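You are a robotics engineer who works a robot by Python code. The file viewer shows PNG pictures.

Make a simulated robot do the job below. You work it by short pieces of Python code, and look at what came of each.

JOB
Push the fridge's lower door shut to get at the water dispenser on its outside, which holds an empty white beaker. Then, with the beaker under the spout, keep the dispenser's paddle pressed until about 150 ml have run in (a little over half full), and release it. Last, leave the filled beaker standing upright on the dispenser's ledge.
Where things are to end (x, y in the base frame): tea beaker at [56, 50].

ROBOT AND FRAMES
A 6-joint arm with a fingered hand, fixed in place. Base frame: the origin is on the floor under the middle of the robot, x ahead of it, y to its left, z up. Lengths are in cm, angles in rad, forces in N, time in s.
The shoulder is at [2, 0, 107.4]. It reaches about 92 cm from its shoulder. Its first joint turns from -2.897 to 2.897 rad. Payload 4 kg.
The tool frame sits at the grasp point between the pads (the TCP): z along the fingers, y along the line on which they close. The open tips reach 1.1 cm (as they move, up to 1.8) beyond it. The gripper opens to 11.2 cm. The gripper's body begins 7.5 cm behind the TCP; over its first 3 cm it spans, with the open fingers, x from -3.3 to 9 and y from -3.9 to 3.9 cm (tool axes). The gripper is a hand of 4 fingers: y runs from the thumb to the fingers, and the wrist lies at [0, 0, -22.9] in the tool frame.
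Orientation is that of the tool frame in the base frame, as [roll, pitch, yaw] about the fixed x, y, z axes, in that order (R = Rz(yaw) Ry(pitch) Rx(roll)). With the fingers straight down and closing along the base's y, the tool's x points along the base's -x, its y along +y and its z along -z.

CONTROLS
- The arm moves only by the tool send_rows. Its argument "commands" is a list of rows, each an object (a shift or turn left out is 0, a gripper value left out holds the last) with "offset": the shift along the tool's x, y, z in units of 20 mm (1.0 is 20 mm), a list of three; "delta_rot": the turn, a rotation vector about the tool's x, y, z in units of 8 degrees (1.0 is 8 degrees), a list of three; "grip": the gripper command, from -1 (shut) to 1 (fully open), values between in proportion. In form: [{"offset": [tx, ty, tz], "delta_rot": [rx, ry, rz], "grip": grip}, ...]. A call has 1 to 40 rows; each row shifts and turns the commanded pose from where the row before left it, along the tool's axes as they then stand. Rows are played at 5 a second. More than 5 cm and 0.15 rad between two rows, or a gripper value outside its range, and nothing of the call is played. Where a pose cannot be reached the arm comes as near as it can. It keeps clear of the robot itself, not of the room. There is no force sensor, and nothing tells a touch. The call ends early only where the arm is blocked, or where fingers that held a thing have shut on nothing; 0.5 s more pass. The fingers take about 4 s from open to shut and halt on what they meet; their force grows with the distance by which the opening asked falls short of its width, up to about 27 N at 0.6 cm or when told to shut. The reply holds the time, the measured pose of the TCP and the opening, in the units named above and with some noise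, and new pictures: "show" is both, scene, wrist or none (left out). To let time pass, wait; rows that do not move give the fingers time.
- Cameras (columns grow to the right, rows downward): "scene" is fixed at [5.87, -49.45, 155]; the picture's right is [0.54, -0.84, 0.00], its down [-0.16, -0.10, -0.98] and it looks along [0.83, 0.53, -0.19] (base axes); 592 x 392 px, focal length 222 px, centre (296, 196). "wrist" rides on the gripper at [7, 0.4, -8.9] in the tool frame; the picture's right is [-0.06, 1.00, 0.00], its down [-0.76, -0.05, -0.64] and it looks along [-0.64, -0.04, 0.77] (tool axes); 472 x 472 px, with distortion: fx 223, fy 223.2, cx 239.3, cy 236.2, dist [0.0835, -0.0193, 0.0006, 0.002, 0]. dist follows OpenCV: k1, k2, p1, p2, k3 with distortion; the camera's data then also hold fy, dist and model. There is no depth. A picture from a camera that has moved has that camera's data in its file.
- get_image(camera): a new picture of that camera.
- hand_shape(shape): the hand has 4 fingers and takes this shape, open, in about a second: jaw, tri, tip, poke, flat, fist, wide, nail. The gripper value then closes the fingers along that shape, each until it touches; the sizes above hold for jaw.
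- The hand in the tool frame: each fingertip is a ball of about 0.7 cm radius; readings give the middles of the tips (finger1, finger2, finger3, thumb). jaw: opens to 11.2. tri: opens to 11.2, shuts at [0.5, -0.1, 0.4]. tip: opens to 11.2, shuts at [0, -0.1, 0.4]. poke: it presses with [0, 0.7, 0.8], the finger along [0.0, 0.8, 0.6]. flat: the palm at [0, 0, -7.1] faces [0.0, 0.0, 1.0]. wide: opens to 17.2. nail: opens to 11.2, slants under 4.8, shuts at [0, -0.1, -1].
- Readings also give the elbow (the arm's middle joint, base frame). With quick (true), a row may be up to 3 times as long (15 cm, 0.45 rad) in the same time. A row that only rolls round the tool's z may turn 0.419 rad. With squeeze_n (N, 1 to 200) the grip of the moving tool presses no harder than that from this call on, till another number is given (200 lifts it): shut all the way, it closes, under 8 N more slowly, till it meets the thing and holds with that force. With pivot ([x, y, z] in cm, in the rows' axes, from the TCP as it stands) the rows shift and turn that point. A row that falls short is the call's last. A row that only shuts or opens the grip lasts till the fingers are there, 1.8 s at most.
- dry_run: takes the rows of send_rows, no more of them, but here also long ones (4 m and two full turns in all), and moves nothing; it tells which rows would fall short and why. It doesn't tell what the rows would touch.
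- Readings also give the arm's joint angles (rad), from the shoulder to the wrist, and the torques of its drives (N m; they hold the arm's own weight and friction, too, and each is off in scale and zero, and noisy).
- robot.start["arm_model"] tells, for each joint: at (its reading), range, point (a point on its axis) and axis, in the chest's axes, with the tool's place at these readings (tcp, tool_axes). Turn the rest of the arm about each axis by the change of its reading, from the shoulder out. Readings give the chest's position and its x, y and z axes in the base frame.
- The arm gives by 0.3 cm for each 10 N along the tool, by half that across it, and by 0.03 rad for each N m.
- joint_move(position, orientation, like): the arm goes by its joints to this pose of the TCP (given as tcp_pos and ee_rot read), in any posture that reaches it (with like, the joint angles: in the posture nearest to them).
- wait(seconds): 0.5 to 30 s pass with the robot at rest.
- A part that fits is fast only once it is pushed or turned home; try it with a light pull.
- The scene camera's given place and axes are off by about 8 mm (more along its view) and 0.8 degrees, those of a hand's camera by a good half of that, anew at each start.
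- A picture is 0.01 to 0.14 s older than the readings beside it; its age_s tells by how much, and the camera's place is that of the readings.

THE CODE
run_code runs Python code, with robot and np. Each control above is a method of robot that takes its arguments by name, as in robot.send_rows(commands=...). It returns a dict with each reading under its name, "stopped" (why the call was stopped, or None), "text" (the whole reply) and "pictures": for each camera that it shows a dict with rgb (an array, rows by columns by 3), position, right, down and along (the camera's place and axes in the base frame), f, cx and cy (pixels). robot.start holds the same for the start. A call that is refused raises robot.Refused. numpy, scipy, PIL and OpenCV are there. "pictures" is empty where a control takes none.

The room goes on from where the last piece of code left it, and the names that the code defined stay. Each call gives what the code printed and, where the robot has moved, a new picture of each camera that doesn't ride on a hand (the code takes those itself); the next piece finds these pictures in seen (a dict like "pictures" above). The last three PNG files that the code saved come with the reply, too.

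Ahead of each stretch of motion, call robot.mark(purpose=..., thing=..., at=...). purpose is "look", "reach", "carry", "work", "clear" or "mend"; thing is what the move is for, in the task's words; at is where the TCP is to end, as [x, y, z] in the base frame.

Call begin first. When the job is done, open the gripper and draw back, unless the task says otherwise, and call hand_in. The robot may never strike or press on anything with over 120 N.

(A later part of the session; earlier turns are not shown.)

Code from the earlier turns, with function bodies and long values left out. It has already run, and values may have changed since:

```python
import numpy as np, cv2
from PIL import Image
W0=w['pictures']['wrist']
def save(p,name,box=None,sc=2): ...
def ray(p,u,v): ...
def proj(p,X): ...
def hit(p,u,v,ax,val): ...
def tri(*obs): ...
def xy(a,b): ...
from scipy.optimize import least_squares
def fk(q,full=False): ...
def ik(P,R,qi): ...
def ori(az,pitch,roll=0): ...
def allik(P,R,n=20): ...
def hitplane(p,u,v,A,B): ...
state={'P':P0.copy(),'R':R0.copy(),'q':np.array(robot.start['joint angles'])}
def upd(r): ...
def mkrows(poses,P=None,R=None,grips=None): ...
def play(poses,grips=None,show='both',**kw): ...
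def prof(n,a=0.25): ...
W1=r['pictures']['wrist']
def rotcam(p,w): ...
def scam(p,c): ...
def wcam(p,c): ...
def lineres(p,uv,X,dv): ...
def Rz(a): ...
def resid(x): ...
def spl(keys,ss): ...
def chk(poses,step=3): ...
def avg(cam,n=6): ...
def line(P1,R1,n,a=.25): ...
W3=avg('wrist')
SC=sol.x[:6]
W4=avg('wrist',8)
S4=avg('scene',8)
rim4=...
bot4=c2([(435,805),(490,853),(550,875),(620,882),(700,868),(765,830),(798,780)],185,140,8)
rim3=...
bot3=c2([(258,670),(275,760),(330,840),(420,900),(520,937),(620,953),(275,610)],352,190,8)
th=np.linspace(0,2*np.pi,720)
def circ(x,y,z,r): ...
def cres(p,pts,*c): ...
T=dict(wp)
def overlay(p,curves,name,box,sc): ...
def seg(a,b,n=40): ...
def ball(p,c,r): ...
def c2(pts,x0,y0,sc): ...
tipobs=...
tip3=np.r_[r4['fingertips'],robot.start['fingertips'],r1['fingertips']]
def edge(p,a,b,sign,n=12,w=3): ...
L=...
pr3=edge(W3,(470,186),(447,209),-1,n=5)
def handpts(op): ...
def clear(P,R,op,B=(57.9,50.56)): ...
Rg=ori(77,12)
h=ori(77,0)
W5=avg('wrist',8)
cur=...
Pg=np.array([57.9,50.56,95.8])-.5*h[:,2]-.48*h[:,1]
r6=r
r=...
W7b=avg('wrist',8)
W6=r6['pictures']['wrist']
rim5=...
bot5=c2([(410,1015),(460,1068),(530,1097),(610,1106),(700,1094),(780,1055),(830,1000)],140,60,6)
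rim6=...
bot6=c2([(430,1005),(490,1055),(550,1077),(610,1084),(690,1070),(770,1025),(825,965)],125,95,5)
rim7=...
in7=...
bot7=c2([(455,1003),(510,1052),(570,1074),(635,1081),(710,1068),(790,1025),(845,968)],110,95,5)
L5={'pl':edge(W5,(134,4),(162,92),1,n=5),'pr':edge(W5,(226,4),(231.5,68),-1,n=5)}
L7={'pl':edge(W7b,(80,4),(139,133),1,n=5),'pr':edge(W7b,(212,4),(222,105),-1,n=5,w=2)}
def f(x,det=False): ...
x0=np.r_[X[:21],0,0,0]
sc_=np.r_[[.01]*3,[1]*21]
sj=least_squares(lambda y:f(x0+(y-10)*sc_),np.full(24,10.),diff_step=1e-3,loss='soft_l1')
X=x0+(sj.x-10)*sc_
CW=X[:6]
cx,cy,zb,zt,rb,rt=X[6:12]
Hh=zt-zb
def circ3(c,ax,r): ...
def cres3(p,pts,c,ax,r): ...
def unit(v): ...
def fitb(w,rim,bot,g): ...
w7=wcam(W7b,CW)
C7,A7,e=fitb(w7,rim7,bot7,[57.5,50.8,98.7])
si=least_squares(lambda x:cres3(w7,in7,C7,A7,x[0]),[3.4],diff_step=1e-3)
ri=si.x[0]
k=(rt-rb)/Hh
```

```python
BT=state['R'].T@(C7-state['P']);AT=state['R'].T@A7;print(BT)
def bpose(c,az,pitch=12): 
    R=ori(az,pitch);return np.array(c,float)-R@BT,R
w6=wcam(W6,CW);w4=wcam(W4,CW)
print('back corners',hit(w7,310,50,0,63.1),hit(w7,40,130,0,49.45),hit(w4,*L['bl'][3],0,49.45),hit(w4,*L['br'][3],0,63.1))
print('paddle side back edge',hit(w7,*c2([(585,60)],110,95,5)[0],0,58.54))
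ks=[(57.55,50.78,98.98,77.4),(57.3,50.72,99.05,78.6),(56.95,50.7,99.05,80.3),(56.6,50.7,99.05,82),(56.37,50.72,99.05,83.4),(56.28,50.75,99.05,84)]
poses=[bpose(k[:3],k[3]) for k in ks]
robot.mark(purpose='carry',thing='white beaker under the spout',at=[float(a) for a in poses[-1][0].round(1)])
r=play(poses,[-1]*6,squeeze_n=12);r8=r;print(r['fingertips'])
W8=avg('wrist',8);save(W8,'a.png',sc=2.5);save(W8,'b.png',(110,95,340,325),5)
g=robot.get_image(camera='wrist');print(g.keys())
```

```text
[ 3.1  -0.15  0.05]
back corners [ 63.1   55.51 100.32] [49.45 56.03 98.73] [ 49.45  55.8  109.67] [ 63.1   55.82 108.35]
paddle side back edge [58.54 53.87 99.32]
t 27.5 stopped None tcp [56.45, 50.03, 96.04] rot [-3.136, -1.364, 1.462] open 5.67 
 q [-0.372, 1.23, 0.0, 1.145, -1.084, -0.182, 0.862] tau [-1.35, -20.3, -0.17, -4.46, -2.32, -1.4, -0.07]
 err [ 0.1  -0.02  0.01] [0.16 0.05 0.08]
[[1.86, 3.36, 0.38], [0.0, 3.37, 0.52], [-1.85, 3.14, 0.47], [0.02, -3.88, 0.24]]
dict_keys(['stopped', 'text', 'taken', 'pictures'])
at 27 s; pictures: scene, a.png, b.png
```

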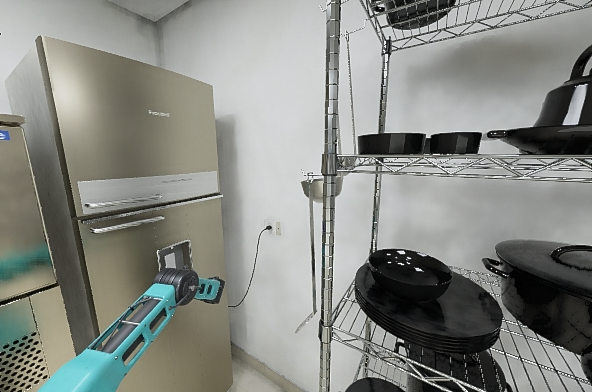

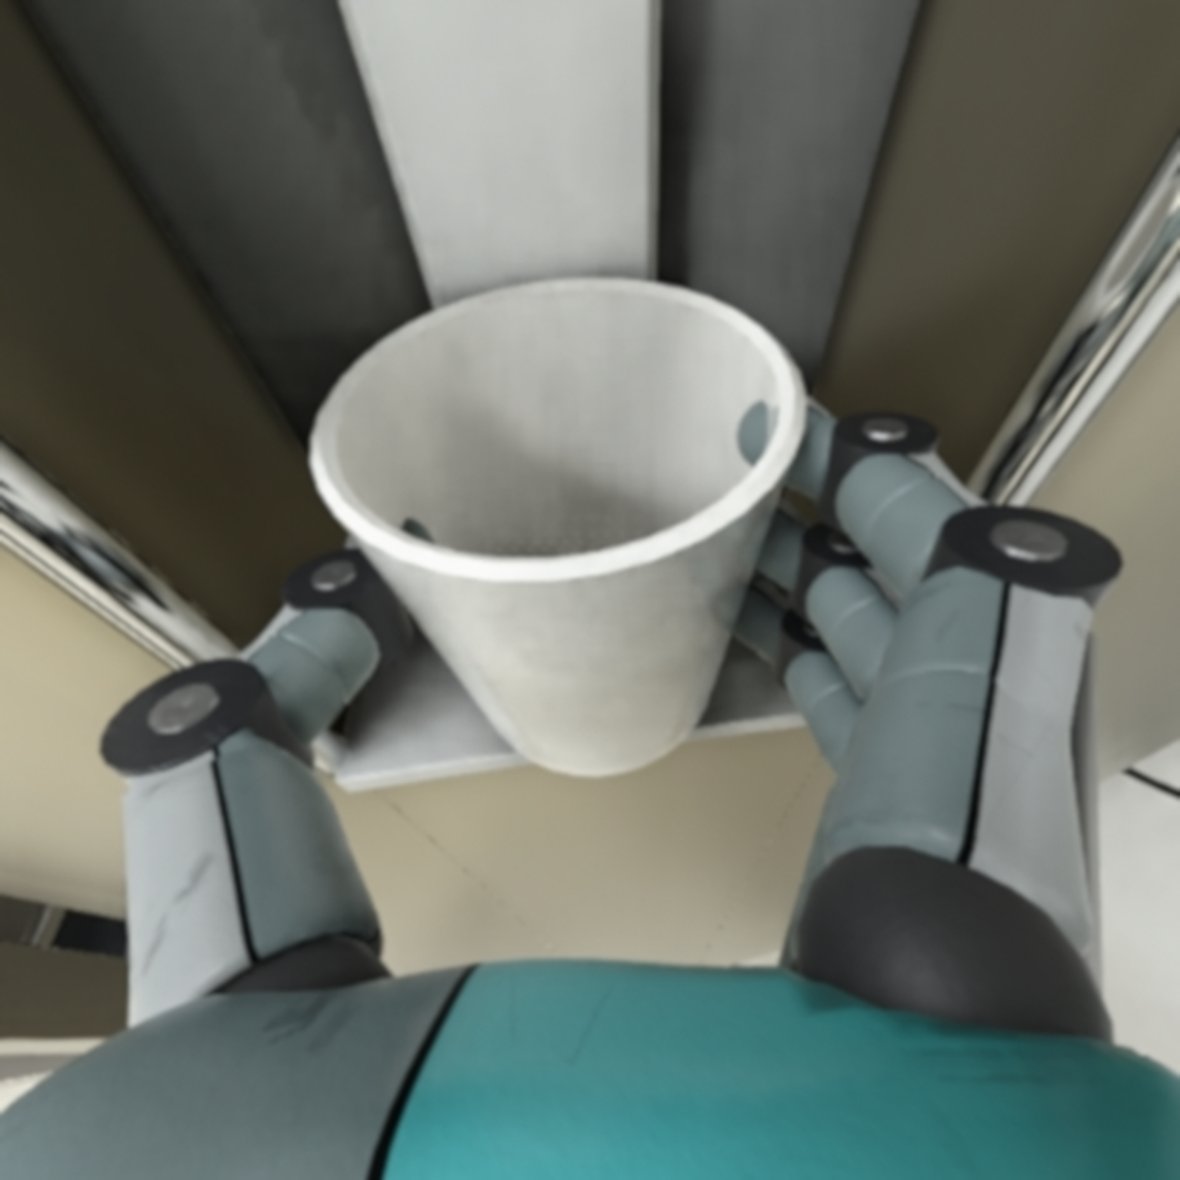

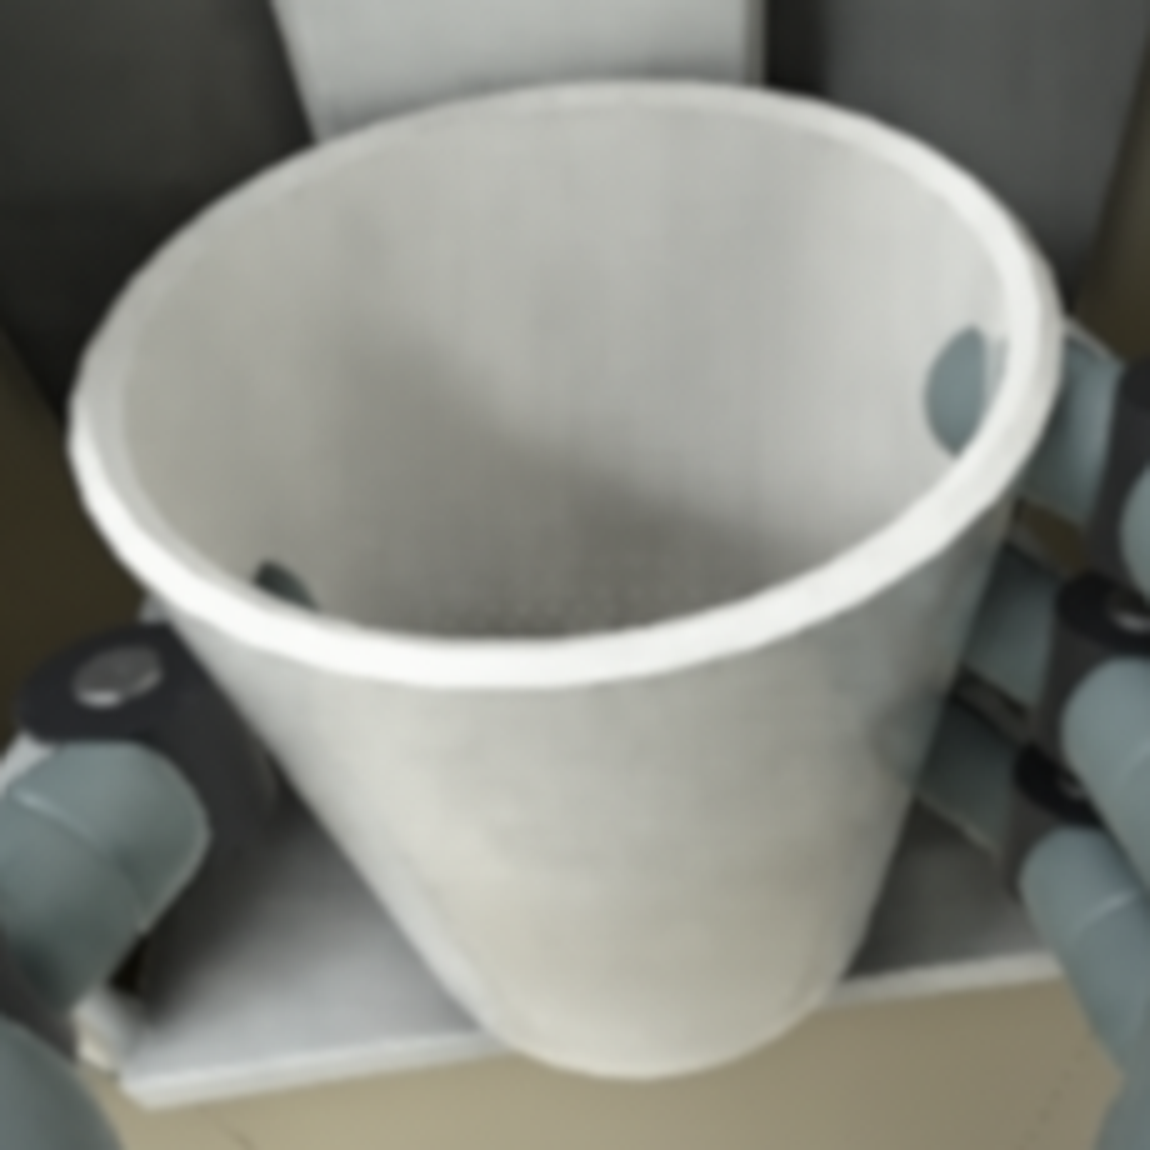

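```python
import time
t0=time.time();r=robot.wait(seconds=.5);upd(r);print(r['fingertips'],time.time()-t0)
t0=time.time();g=robot.get_image(camera='wrist');print(g['taken'],time.time()-t0)
W8=avg('wrist',8);w8=wcam(W8,CW);w5=wcam(W5,CW);w3=wcam(W3,CW)
E={'pl':[(w4,L['pl']),(w5,L5['pl']),(w7,L7['pl']),(w8,edge(W8,(136.5,4),(170,112),1,n=5))],
   'pr':[(w4,L['pr']),(w5,L5['pr']),(w3,pr3),(w7,edge(W7b,(215.5,4),(226,105),-1,n=5,w=2)),(w8,edge(W8,(263.5,4),(262,105),-1,n=5))]}
sp=least_squares(lambda x:[lineres(w,u,[x[i],x[2],0],[0,0,1]) for i,k in enumerate(E) for w,us in E[k] for u in us],[54,58.5,54.7]);print('paddle',sp.x,np.std(sp.fun))
print('back',hit(w8,10,2,0,49.45),hit(w8,115,165,0,49.45),hit(w8,367,2,0,63.1),hit(w8,330,150,0,63.1))
rim8=c2([(70,430),(165,245),(285,163),(430,108),(600,79),(730,83),(860,118),(980,190),(1062,340),(997,482),(835,603),(665,669),(495,688),(345,670),(195,608),(105,522)],110,95,5)
bot8=c2([(460,1003),(515,1050),(575,1073),(640,1080),(715,1067),(795,1024),(850,968)],110,95,5)
C8,A8,e=fitb(w8,rim8,bot8,[56.3,50.8,99]);print(C8,A8*57.3,e)
s=scam(S4,SC)
a=hit(s,157.3,250,1,48.9);b=hit(s,190.3,240,1,48.9);print(a,b,'spout',hit(s,171.6,247.5,0,(a[0]+b[0])/2))
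```

```text
t 28.0 stopped None tcp [56.44, 50.04, 96.03] rot [-3.135, -1.363, 1.458] open 5.64 
 q [-0.372, 1.232, 0.0, 1.145, -1.086, -0.182, 0.862] tau [-1.11, -20.51, -0.05, -4.48, -2.26, -1.31, -0.05]
[[1.86, 3.36, 0.38], [0.0, 3.37, 0.52], [-1.85, 3.14, 0.47], [0.02, -3.88, 0.24]] 1.4049270153045654
 1.1124136447906494
paddle [53.97 58.64 54.96] 0.46967739545844134
back [ 49.45  55.55 102.82] [49.45 55.84 95.91] [ 63.1   55.85 101.56] [63.1  55.42 95.23]
[56.26 50.83 98.75] [ 0.24 -0.15 57.3 ] 0.6423479738759876
[ 47.93  48.9  115.51] [ 62.69  48.9  115.05] spout [ 55.31  52.05 113.16]
at 28 s; pictures: scene
```

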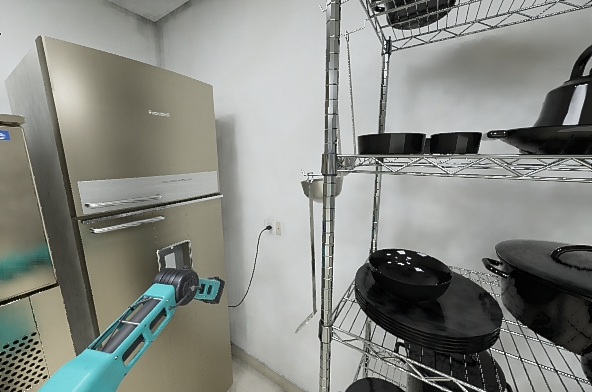

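```python
print('back L',xy((w4,*L['bl'][3]),(w8,62,84)),'back R',xy((w4,*L['br'][3]),(w8,348,76)))
# gauge in the (fixed) picture of the held beaker
D=np.arange(.3,8.0,.04);fw=C8-w8['position'];a0=np.arctan2(fw[1],fw[0]);ANG=np.radians(np.arange(-48,49,3))
G=np.array([[C8+[(ri-k*d)*np.cos(a0+a),(ri-k*d)*np.sin(a0+a),-d] for a in ANG] for d in D]) if np.isscalar(k) else None
kk=(rt-rb)/Hh
G=np.array([[C8+[(ri-kk*d)*np.cos(a0+a),(ri-kk*d)*np.sin(a0+a),-d] for a in ANG] for d in D])
UV=proj(w8,G.reshape(-1,3)).reshape(len(D),len(ANG),2).astype(np.float32)
inner=proj(w8,circ3(C8,A8,ri)).astype(np.float32)
OK=np.array([[cv2.pointPolygonTest(inner,(float(u),float(v)),True)>6 for u,v in row] for row in UV])
hs=np.linspace(0,Hh-.5,500);VV=np.cumsum(np.pi*(ri-kk*(Hh-.5-hs))**2)*hs[1]
def vol(d): return float(np.interp(Hh-.5-d,hs,VV))
def unwrap(rgb): return np.log(cv2.remap(cv2.GaussianBlur(rgb.astype(np.float32),(0,0),.8),UV[...,0],UV[...,1],cv2.INTER_LINEAR)+5)
U0=unwrap(W8['rgb'])
from scipy.ndimage import gaussian_filter1d as g1
valid=(OK.sum(1)>=12)&(D>1.1);print('valid to',D[valid].max())
def level(rgb):
    U=unwrap(rgb)-U0
    Gd=np.gradient(U,axis=0)*OK[...,None];S=(g1(Gd,2.5,axis=0)-g1(Gd,12,axis=0))*10
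    Sm=np.ma.median(np.ma.array(S,mask=np.repeat(~OK[...,None],3,2)),axis=1).filled(0)
    sc=np.linalg.norm(Sm,axis=1)*valid;i=sc.argmax();return float(D[i]),float(sc[i])
XS=np.arange(54.9,57.7,.04)
def stream(p):
    w=wcam(p,CW);pts=np.array([[x,52,z] for z in np.linspace(101.0,102.6,12) for x in XS]);uv=proj(w,pts).reshape(12,-1,2).astype(np.float32)
    I=np.log(cv2.remap(p['rgb'].astype(np.float32),uv[...,0],uv[...,1],cv2.INTER_LINEAR)+5);pr=np.median(I,0)
    return float(np.linalg.norm(g1(pr,1.5,axis=0)-np.median(pr,0),axis=1).max()),uv
for i in range(4):
    p=robot.get_image(camera='wrist')['pictures']['wrist'];t0=time.time();print(level(p['rgb']),stream(p)[0],time.time()-t0)
print(level(W7b['rgb']),stream(W7b)[0])
pp=dict(W8);pp['position']=W8['position']+[0,1.0,0]
im=cv2.resize(W8['rgb'],None,fx=2,fy=2)
for u,v in stream(pp)[1].reshape(-1,2)[::3]: cv2.circle(im,(int(2*u),int(2*v)),1,(0,0,255),-1)
for d in (1,2,3,4,5,6,7):
    for u,v in UV[np.argmin(abs(D-d))]: cv2.circle(im,(int(2*u),int(2*v)),1,(255,0,0),-1)
Image.fromarray(im).save('a.png')
# synthetic test
for d in (6,4.5,3.1):
    m=np.zeros((472,472),np.uint8);cv2.fillPoly(m,[proj(w8,circ3(C8-[0,0,d],A8,ri-kk*d)).round().astype(np.int32)],1);m=cv2.GaussianBlur(m.astype(float),(0,0),1)
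    print(d,level((p['rgb']*(1-m[...,None]*np.array([.06,.03,0]))).astype(np.uint8)))
```

```text
back L (array([ 49.5,  55.6, 109.7]), array([ 49.5,  55.6, 100.3])) back R (array([ 63. ,  55.5, 108.4]), array([63. , 55.5, 99.1]))
valid to 6.219999999999997
(6.139999999999997, 0.003960209432989359) 0.10226108133792877 0.007459878921508789
(5.539999999999997, 0.0036474294029176235) 0.10180429369211197 0.004924297332763672
(3.459999999999998, 0.003956719767302275) 0.09934213012456894 0.004168272018432617
(3.9799999999999978, 0.0038796199951320887) 0.09651505947113037 0.003979921340942383
(4.619999999999997, 0.013712738640606403) 0.05416763201355934
6 (5.939999999999997, 0.03986356407403946)
4.5 (4.459999999999998, 0.04866500198841095)
3.1 (3.0599999999999983, 0.05378801375627518)
at 28 s; pictures: a.png
```

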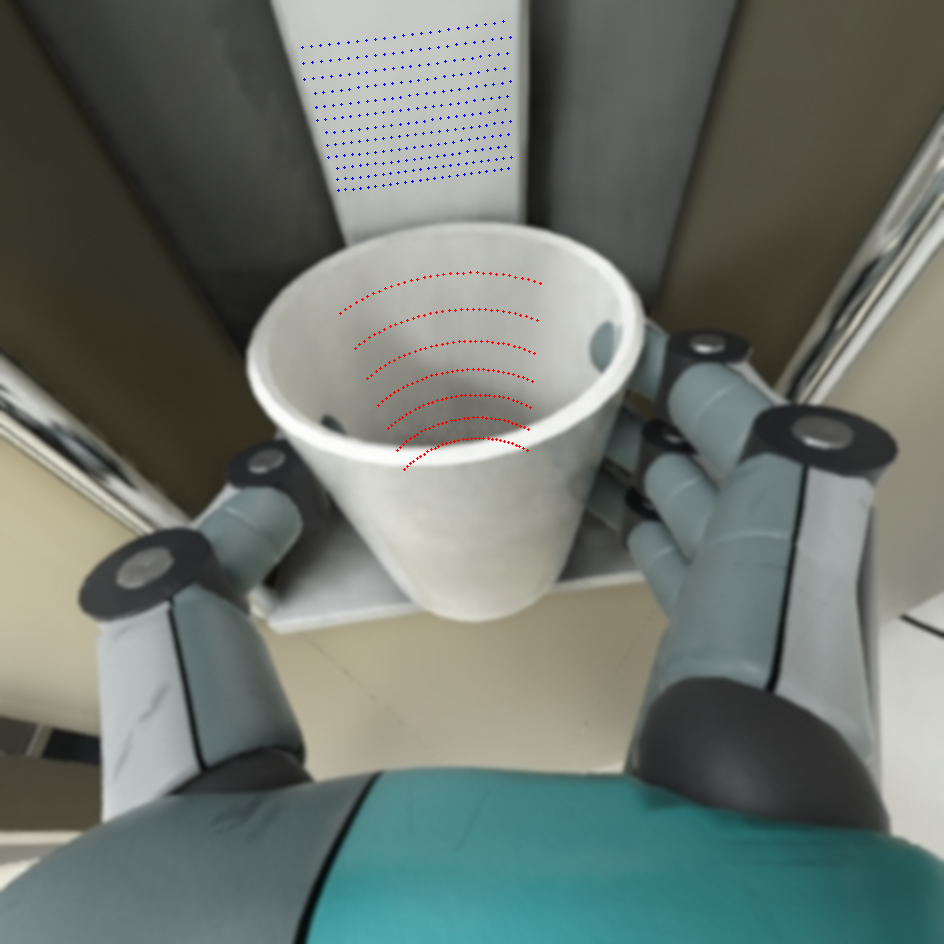

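```python
XS=np.arange(55.3,57.3,.04);valid=valid&(D<6.0)
print('stream baseline',stream(W8)[0],stream(p)[0])
Pc,Rc=state['P'].copy(),state['R'].copy();FR=[]
def go(ds,dz=None):
    dz=dz or [0]*len(ds);poses=[(Pc+[0,d,z],Rc) for d,z in zip(ds,dz)]
    r=robot.send_rows(commands=mkrows(poses),show='wrist');state['P']=poses[-1][0] if r['stopped'] is None else np.array(r['tcp_pos']);return r
def note(r,p,dt):
    d,sc=level(p['rgb']);fr=dict(t=r['time']+dt-p['age_s'],now=r['time']+dt,d=d,sc=sc,V=vol(d),st=stream(p)[0],p=p,r=r,push=push);FR.append(fr);return fr
robot.mark(purpose='work',thing="dispenser's paddle",at=[float(a) for a in (Pc+[0,.9,0]).round(1)])
push=.9;why='';pad=0
try:
    r=go([.3,.65,.9]);fr=note(r,r['pictures']['wrist'],0);tstart=r['time']-.4
    while True:
        good=[a for a in FR if a['sc']>.02]
        if r['stopped']: why='stopped';break
        if fr['sc']>.02:
            if fr['V']>=140: why='level';break
            gg=good[-5:]
            if len(gg)>=2:
                rate,b=np.polyfit([a['t'] for a in gg],[a['V'] for a in gg],1)
                if rate>3:
                    rem=(147-b)/rate-fr['now']-.5
                    if rem<1.0:
                        pad=int(max(0,round(rem/.2)));why='timed %.1f ml/s rem %.2f'%(rate,rem);break
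                elif fr['now']-tstart>4.0: why='no rise';break
        elif fr['now']-tstart>4.0: why='no level';break
        if fr['now']-tstart>25: why='long';break
        if not any(a['st']>.045 for a in FR) and not good and push<1.45:
            push+=.3;r=go([push]);fr=note(r,r['pictures']['wrist'],0)
            if fr['st']>.045: tstart=r['time']-.4
        else:
            r=robot.wait(seconds=.5);fr=note(r,robot.get_image(camera='wrist')['pictures']['wrist'],.1)
finally:
    r=go([push]*pad+[.15,-.2,-.3]);upd(r)
note(r,r['pictures']['wrist'],0);print(why)
for a in FR: print({k:round(a[k],3) for k in('t','push','d','sc','V','st')},a['r']['tcp_pos'],a['r']['opening'],a['r']['joint torques'][0])
tiles=[a['p']['rgb'][0:320,100:340] for a in FR][:18];tiles+=[tiles[0]*0]*(-len(tiles)%6)
Image.fromarray(np.vstack([np.hstack(tiles[i:i+6]) for i in range(0,len(tiles),6)])).save('a.png')
W9=avg('wrist',4);save(W9,'b.png',(110,95,340,325),5);print(level(W9['rgb']))
```

```text
stream baseline 0.029924754053354263 0.03126421570777893
t 35.3 stopped None tcp [56.33, 49.63, 95.96] rot [-3.136, -1.361, 1.461] open 5.64 
 q [-0.367, 1.229, 0.0, 1.155, -1.089, -0.182, 0.853] tau [-0.35, -21.59, -0.06, -4.67, -2.46, -1.67, 0.01]
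timed 26.7 ml/s rem 0.41
{'t': 28.748, 'push': 0.9, 'd': 5.98, 'sc': 0.035, 'V': 56.629, 'st': 0.06} [56.38, 50.78, 95.92] 5.64 -2.52
{'t': 29.446, 'push': 0.9, 'd': 5.66, 'sc': 0.022, 'V': 65.852, 'st': 0.091} [56.38, 50.78, 95.91] 5.64 -2.66
{'t': 30.054, 'push': 0.9, 'd': 4.78, 'sc': 0.02, 'V': 91.943, 'st': 0.092} [56.38, 50.78, 95.91] 5.64 -2.58
{'t': 30.676, 'push': 0.9, 'd': 5.98, 'sc': 0.02, 'V': 56.629, 'st': 0.043} [56.38, 50.78, 95.91] 5.64 -2.72
{'t': 31.251, 'push': 0.9, 'd': 5.82, 'sc': 0.084, 'V': 61.223, 'st': 0.088} [56.38, 50.78, 95.91] 5.64 -2.43
{'t': 31.859, 'push': 0.9, 'd': 5.5, 'sc': 0.066, 'V': 70.516, 'st': 0.098} [56.38, 50.78, 95.91] 5.64 -2.44
{'t': 32.368, 'push': 0.9, 'd': 4.62, 'sc': 0.12, 'V': 96.803, 'st': 0.093} [56.38, 50.78, 95.91] 5.64 -2.58
{'t': 32.976, 'push': 0.9, 'd': 4.34, 'sc': 0.164, 'V': 105.395, 'st': 0.091} [56.38, 50.78, 95.91] 5.64 -2.52
{'t': 33.551, 'push': 0.9, 'd': 3.86, 'sc': 0.141, 'V': 120.383, 'st': 0.069} [56.38, 50.78, 95.91] 5.64 -2.6
{'t': 35.262, 'push': 0.9, 'd': 3.22, 'sc': 0.295, 'V': 140.882, 'st': 0.046} [56.33, 49.63, 95.96] 5.64 -0.35
(3.2199999999999984, 0.2979084253311157)
at 35 s; pictures: scene, a.png, b.png
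```

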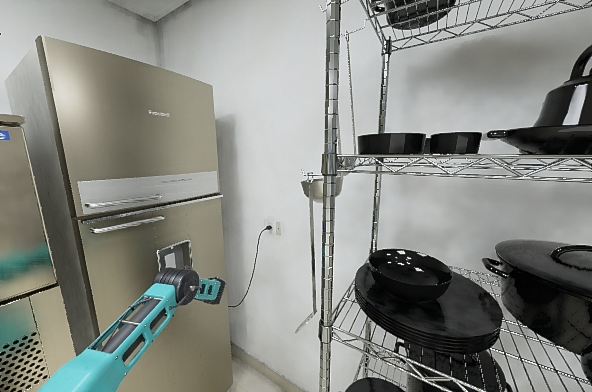

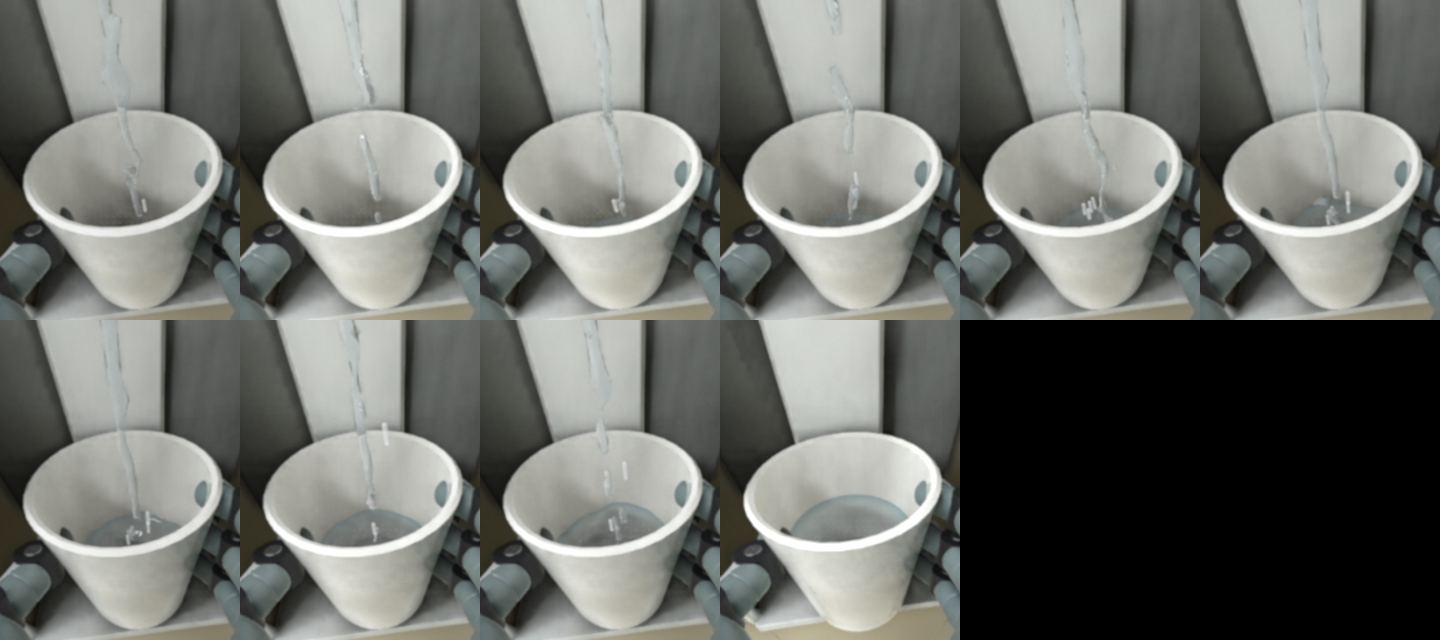

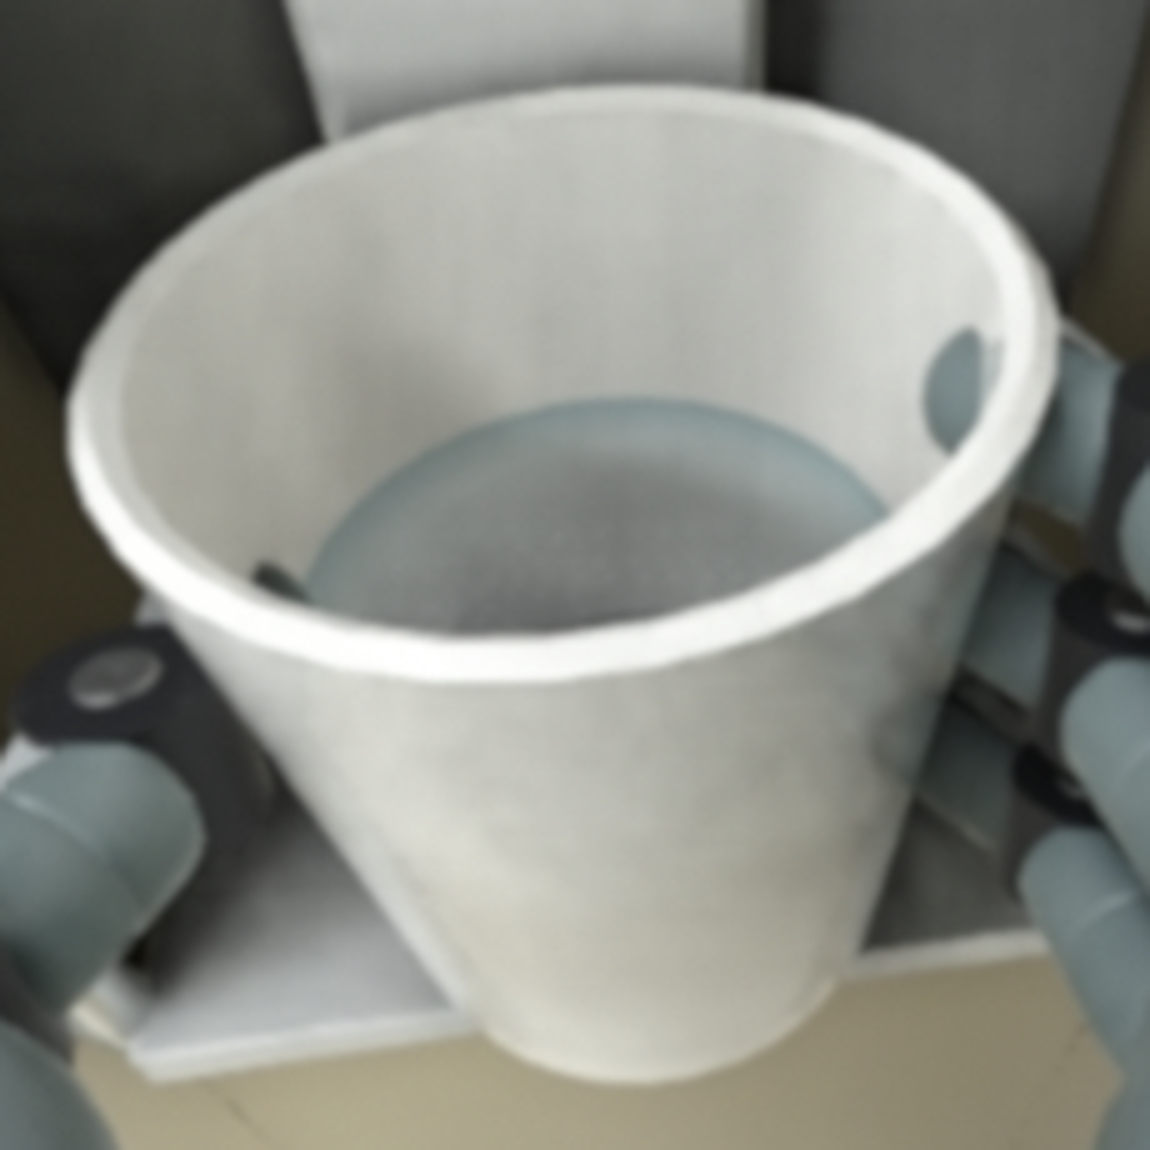

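```python
W9=avg('wrist',10);w9=wcam(W9,CW)
rim9=c2([(67,428),(162,246),(283,165),(430,111),(600,84),(730,88),(858,121),(977,192),(1058,340),(992,480),(832,599),(662,663),(492,681),(343,664),(193,603),(103,519)],110,95,5)
bot9=c2([(462,1005),(517,1052),(575,1075),(640,1082),(715,1069),(795,1026),(848,970)],110,95,5)
C9,A9,e=fitb(w9,rim9,bot9,[56.3,50.5,98.7]);print(C9,A9*57.3,e,'bottom',C9-Hh*A9)
wat=c2([(308,580),(340,525),(400,470),(480,425),(560,402),(635,396),(720,407),(800,440),(850,475),(885,513)],110,95,5)
sw=least_squares(lambda x:cres3(w9,wat,C9-A9*x[0],np.array([0,0,1.]),x[1]),[3.2,3.2],diff_step=2e-3);print('depth,radius',sw.x,np.std(sw.fun),'wall',ri-kk*sw.x[0],'ml',vol(sw.x[0]),'of',VV[-1])
print('ledge edge',[hit(w9,*u,2,zb) for u in c2([(135,1055),(440,1015),(880,955),(1020,935)],110,95,5)])
for op in (8.4,8.7):
    print(op,clear(state['P']-[0,0,.2],state['R'],op,B=C9[:2]))
keys=[(*(state['P']-[0,0,.2]),84,12,0),(55.7,43.5,96.2,84,12,0),(53.5,35,100,80,12,0)]
chk(spl(keys,prof(13)))
```

```text
[56.23 50.64 98.75] [ 0.25  0.41 57.3 ] 0.5740158175381884 bottom [56.19 50.58 90.21]
depth,radius [3.18 3.14] 0.3856280838738567 wall 3.218132231986975 ml 142.10028847111872 of 253.2324761832521
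ledge edge [array([49.36, 48.73, 90.06]), array([53.32, 48.66, 90.06]), array([59.14, 48.66, 90.06]), array([60.99, 48.69, 90.06])]
8.4 [1.3  0.65 1.07 0.42]
8.7 [1.15 0.8  0.97 0.57]
0 [56.34 49.49 95.83] [-0.36  1.23  0.    1.16 -1.09 -0.18  0.85] 0.0 elbow [ 37.34  13.5  117.  ]
3 [56.01 45.83 95.99] [-0.3   1.19  0.    1.28 -1.15 -0.17  0.76] 0.0 elbow [ 37.75  11.18 118.37]
6 [55.3  41.22 96.67] [-0.22  1.14  0.    1.42 -1.21 -0.15  0.65] 0.0 elbow [ 37.9    8.15 120.36]
9 [54.15 36.89 98.72] [-0.15  1.04  0.    1.61 -1.24 -0.16  0.55] 0.0 elbow [ 37.08   5.27 123.68]
12 [ 53.5  35.  100. ] [-0.12  0.99  0.    1.69 -1.25 -0.16  0.51] 0.0 elbow [ 36.37   4.   125.46]
at 35 s; pictures: none, as the robot has not moved
```

```python
Ps=state['P']+[0,-.12,-.2];Rs=state['R']
robot.mark(purpose='carry',thing="filled beaker onto the dispenser's ledge",at=[float(a) for a in Ps.round(1)])
r=play(line(Ps,Rs,2)+[(Ps,Rs)],[None,None,.56]);print(r['fingertips'])
W10=avg('wrist',4);save(W10,'a.png',sc=2.5)
print(robot.dry_run(commands=[{'offset':[0,0,0]}])['text'])
```

```text
t 37.0 stopped None tcp [56.22, 49.49, 95.77] rot [-3.136, -1.361, 1.463] open 8.67 
 q [-0.365, 1.229, 0.0, 1.162, -1.093, -0.185, 0.845] tau [-0.28, -19.64, -0.05, -3.91, -1.61, -0.9, -0.05]
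 err [-0.13 -0.14 -0.06] [-0.01  0.07  0.14]
[[1.92, 5.13, 0.4], [-0.03, 5.03, 0.52], [-1.94, 5.03, 0.53], [0.03, -5.25, 0.26]]
every row is in reach
fingertips at the last pose, as now bent (base frame): [[61.5, 49.8, 97.6], [61.4, 49.5, 95.7], [61.3, 49.1, 93.9], [51.2, 50.4, 95.7]]
at 37 s; pictures: scene, a.png
```

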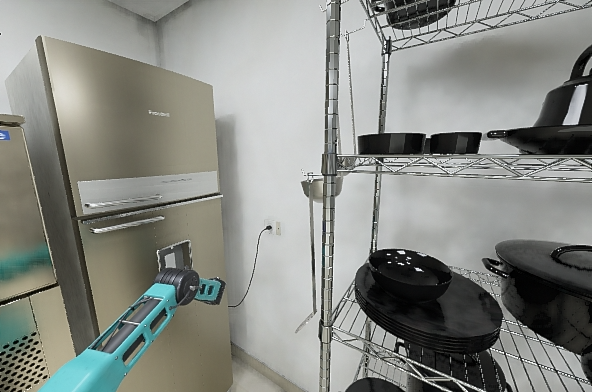

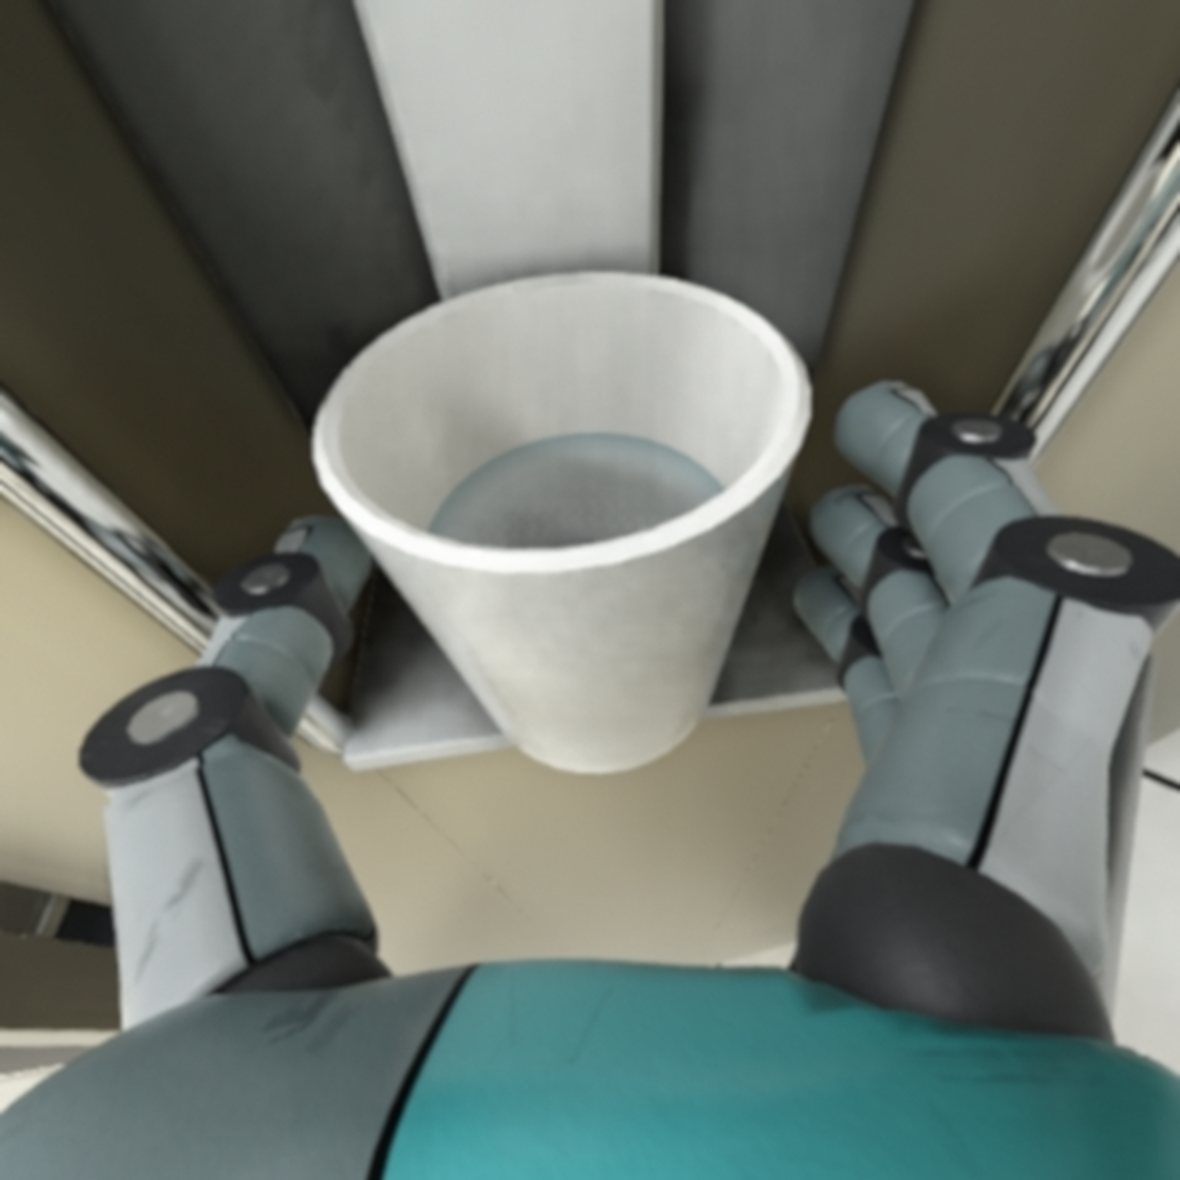

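```python
keys=[(*state['P'],84,12,0),(55.7,43.5,96.4,84,12,0),(54,34,102,82,10,0)]
n=13;poses=spl(keys,prof(n,.3))
robot.mark(purpose='clear',thing='filled beaker',at=[54,34,102])
r=play(poses,[None]*6+[1]*7)
W11=avg('wrist',8);S11=avg('scene',6);w11=wcam(W11,CW)
overlay(w11,[circ(56.25,50.5,zt,rt)[::10],circ(56.25,50.5,zb,rb)[::10]],'a.png',(90,0,390,300),3.5)
save(S11,'b.png',(40,160,280,392),4)
```

```text
t 40.6 stopped None tcp [53.8, 33.89, 101.81] rot [3.14, -1.393, 1.436] open 11.19 
 q [-0.082, 0.995, 0.0, 1.644, -1.311, -0.101, 0.534] tau [-0.19, -17.04, -0.07, -2.89, -2.25, -0.74, -0.08]
 err [-0.2  -0.11 -0.19] [-0.19  0.01  0.19]
at 41 s; pictures: scene, a.png, b.png
```

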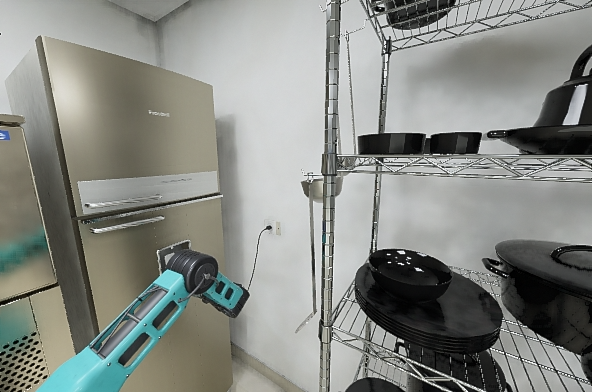

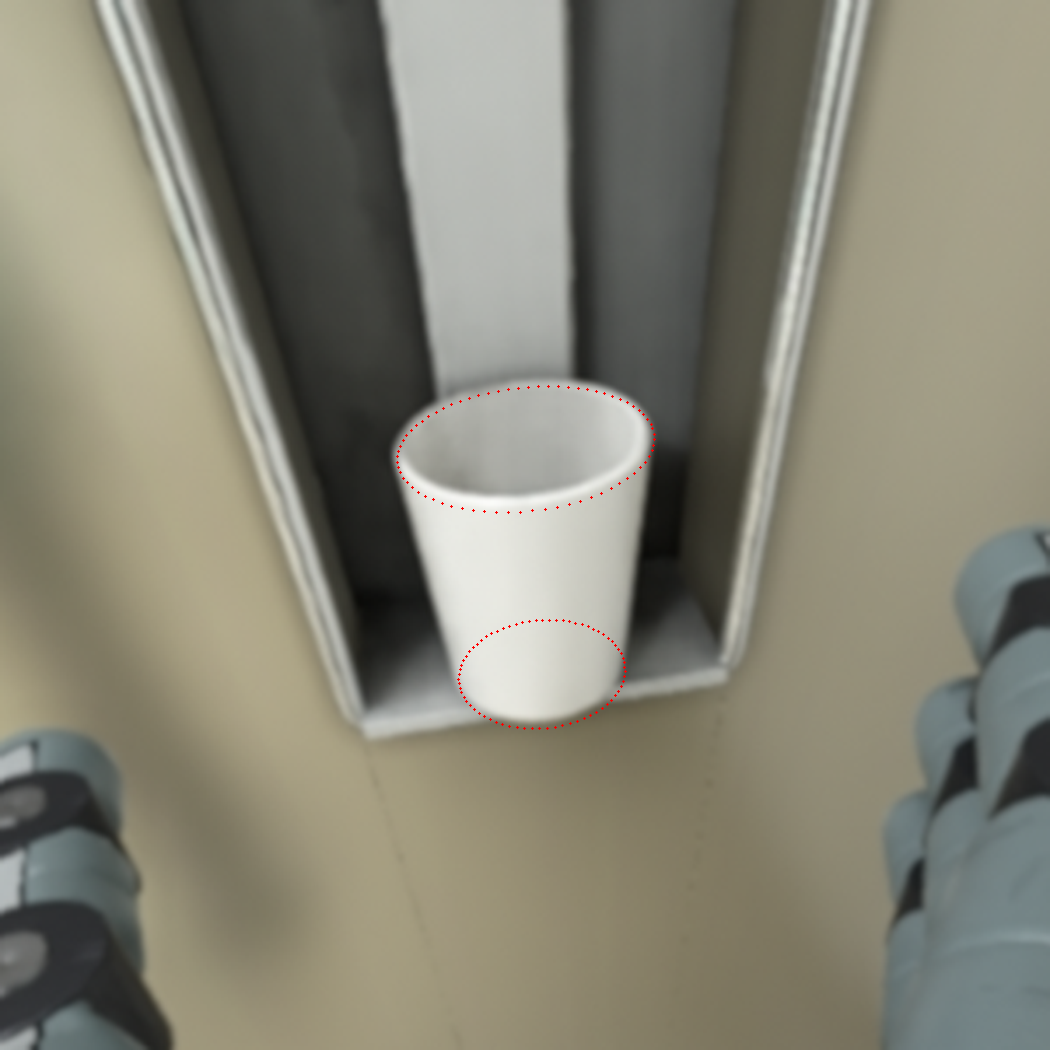

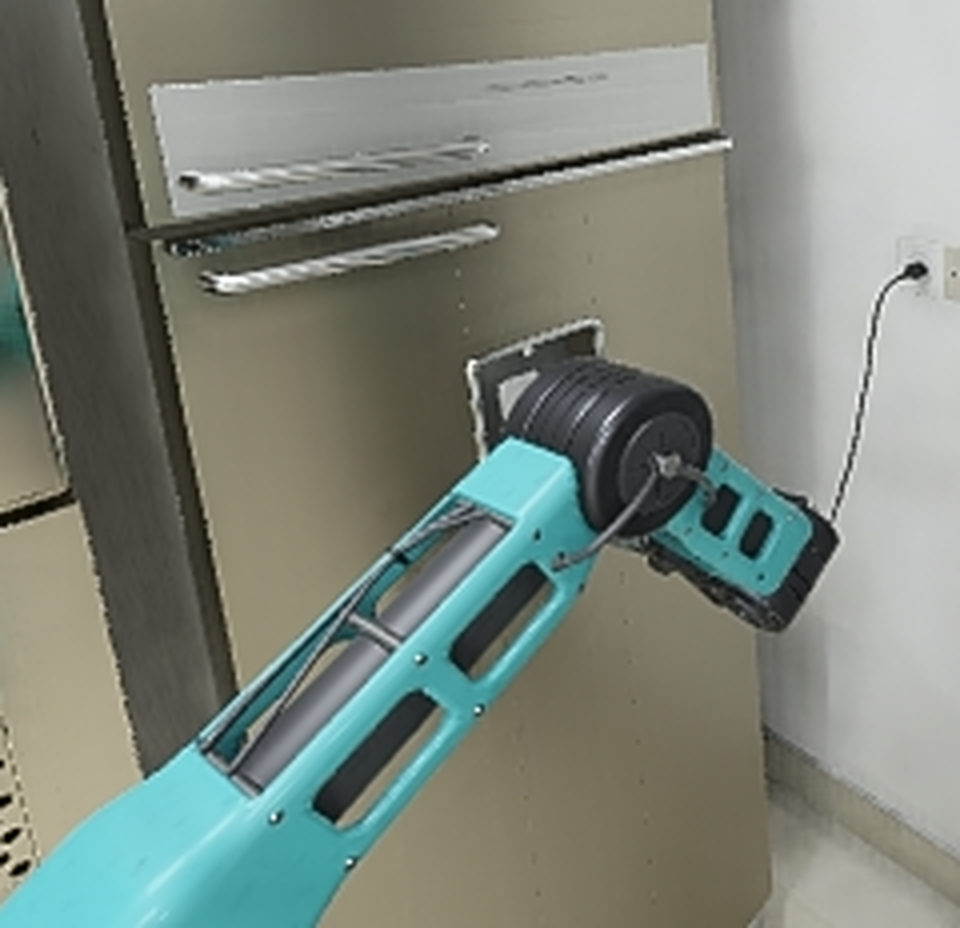

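Request:
hand_in()

```text
Handed in.
```

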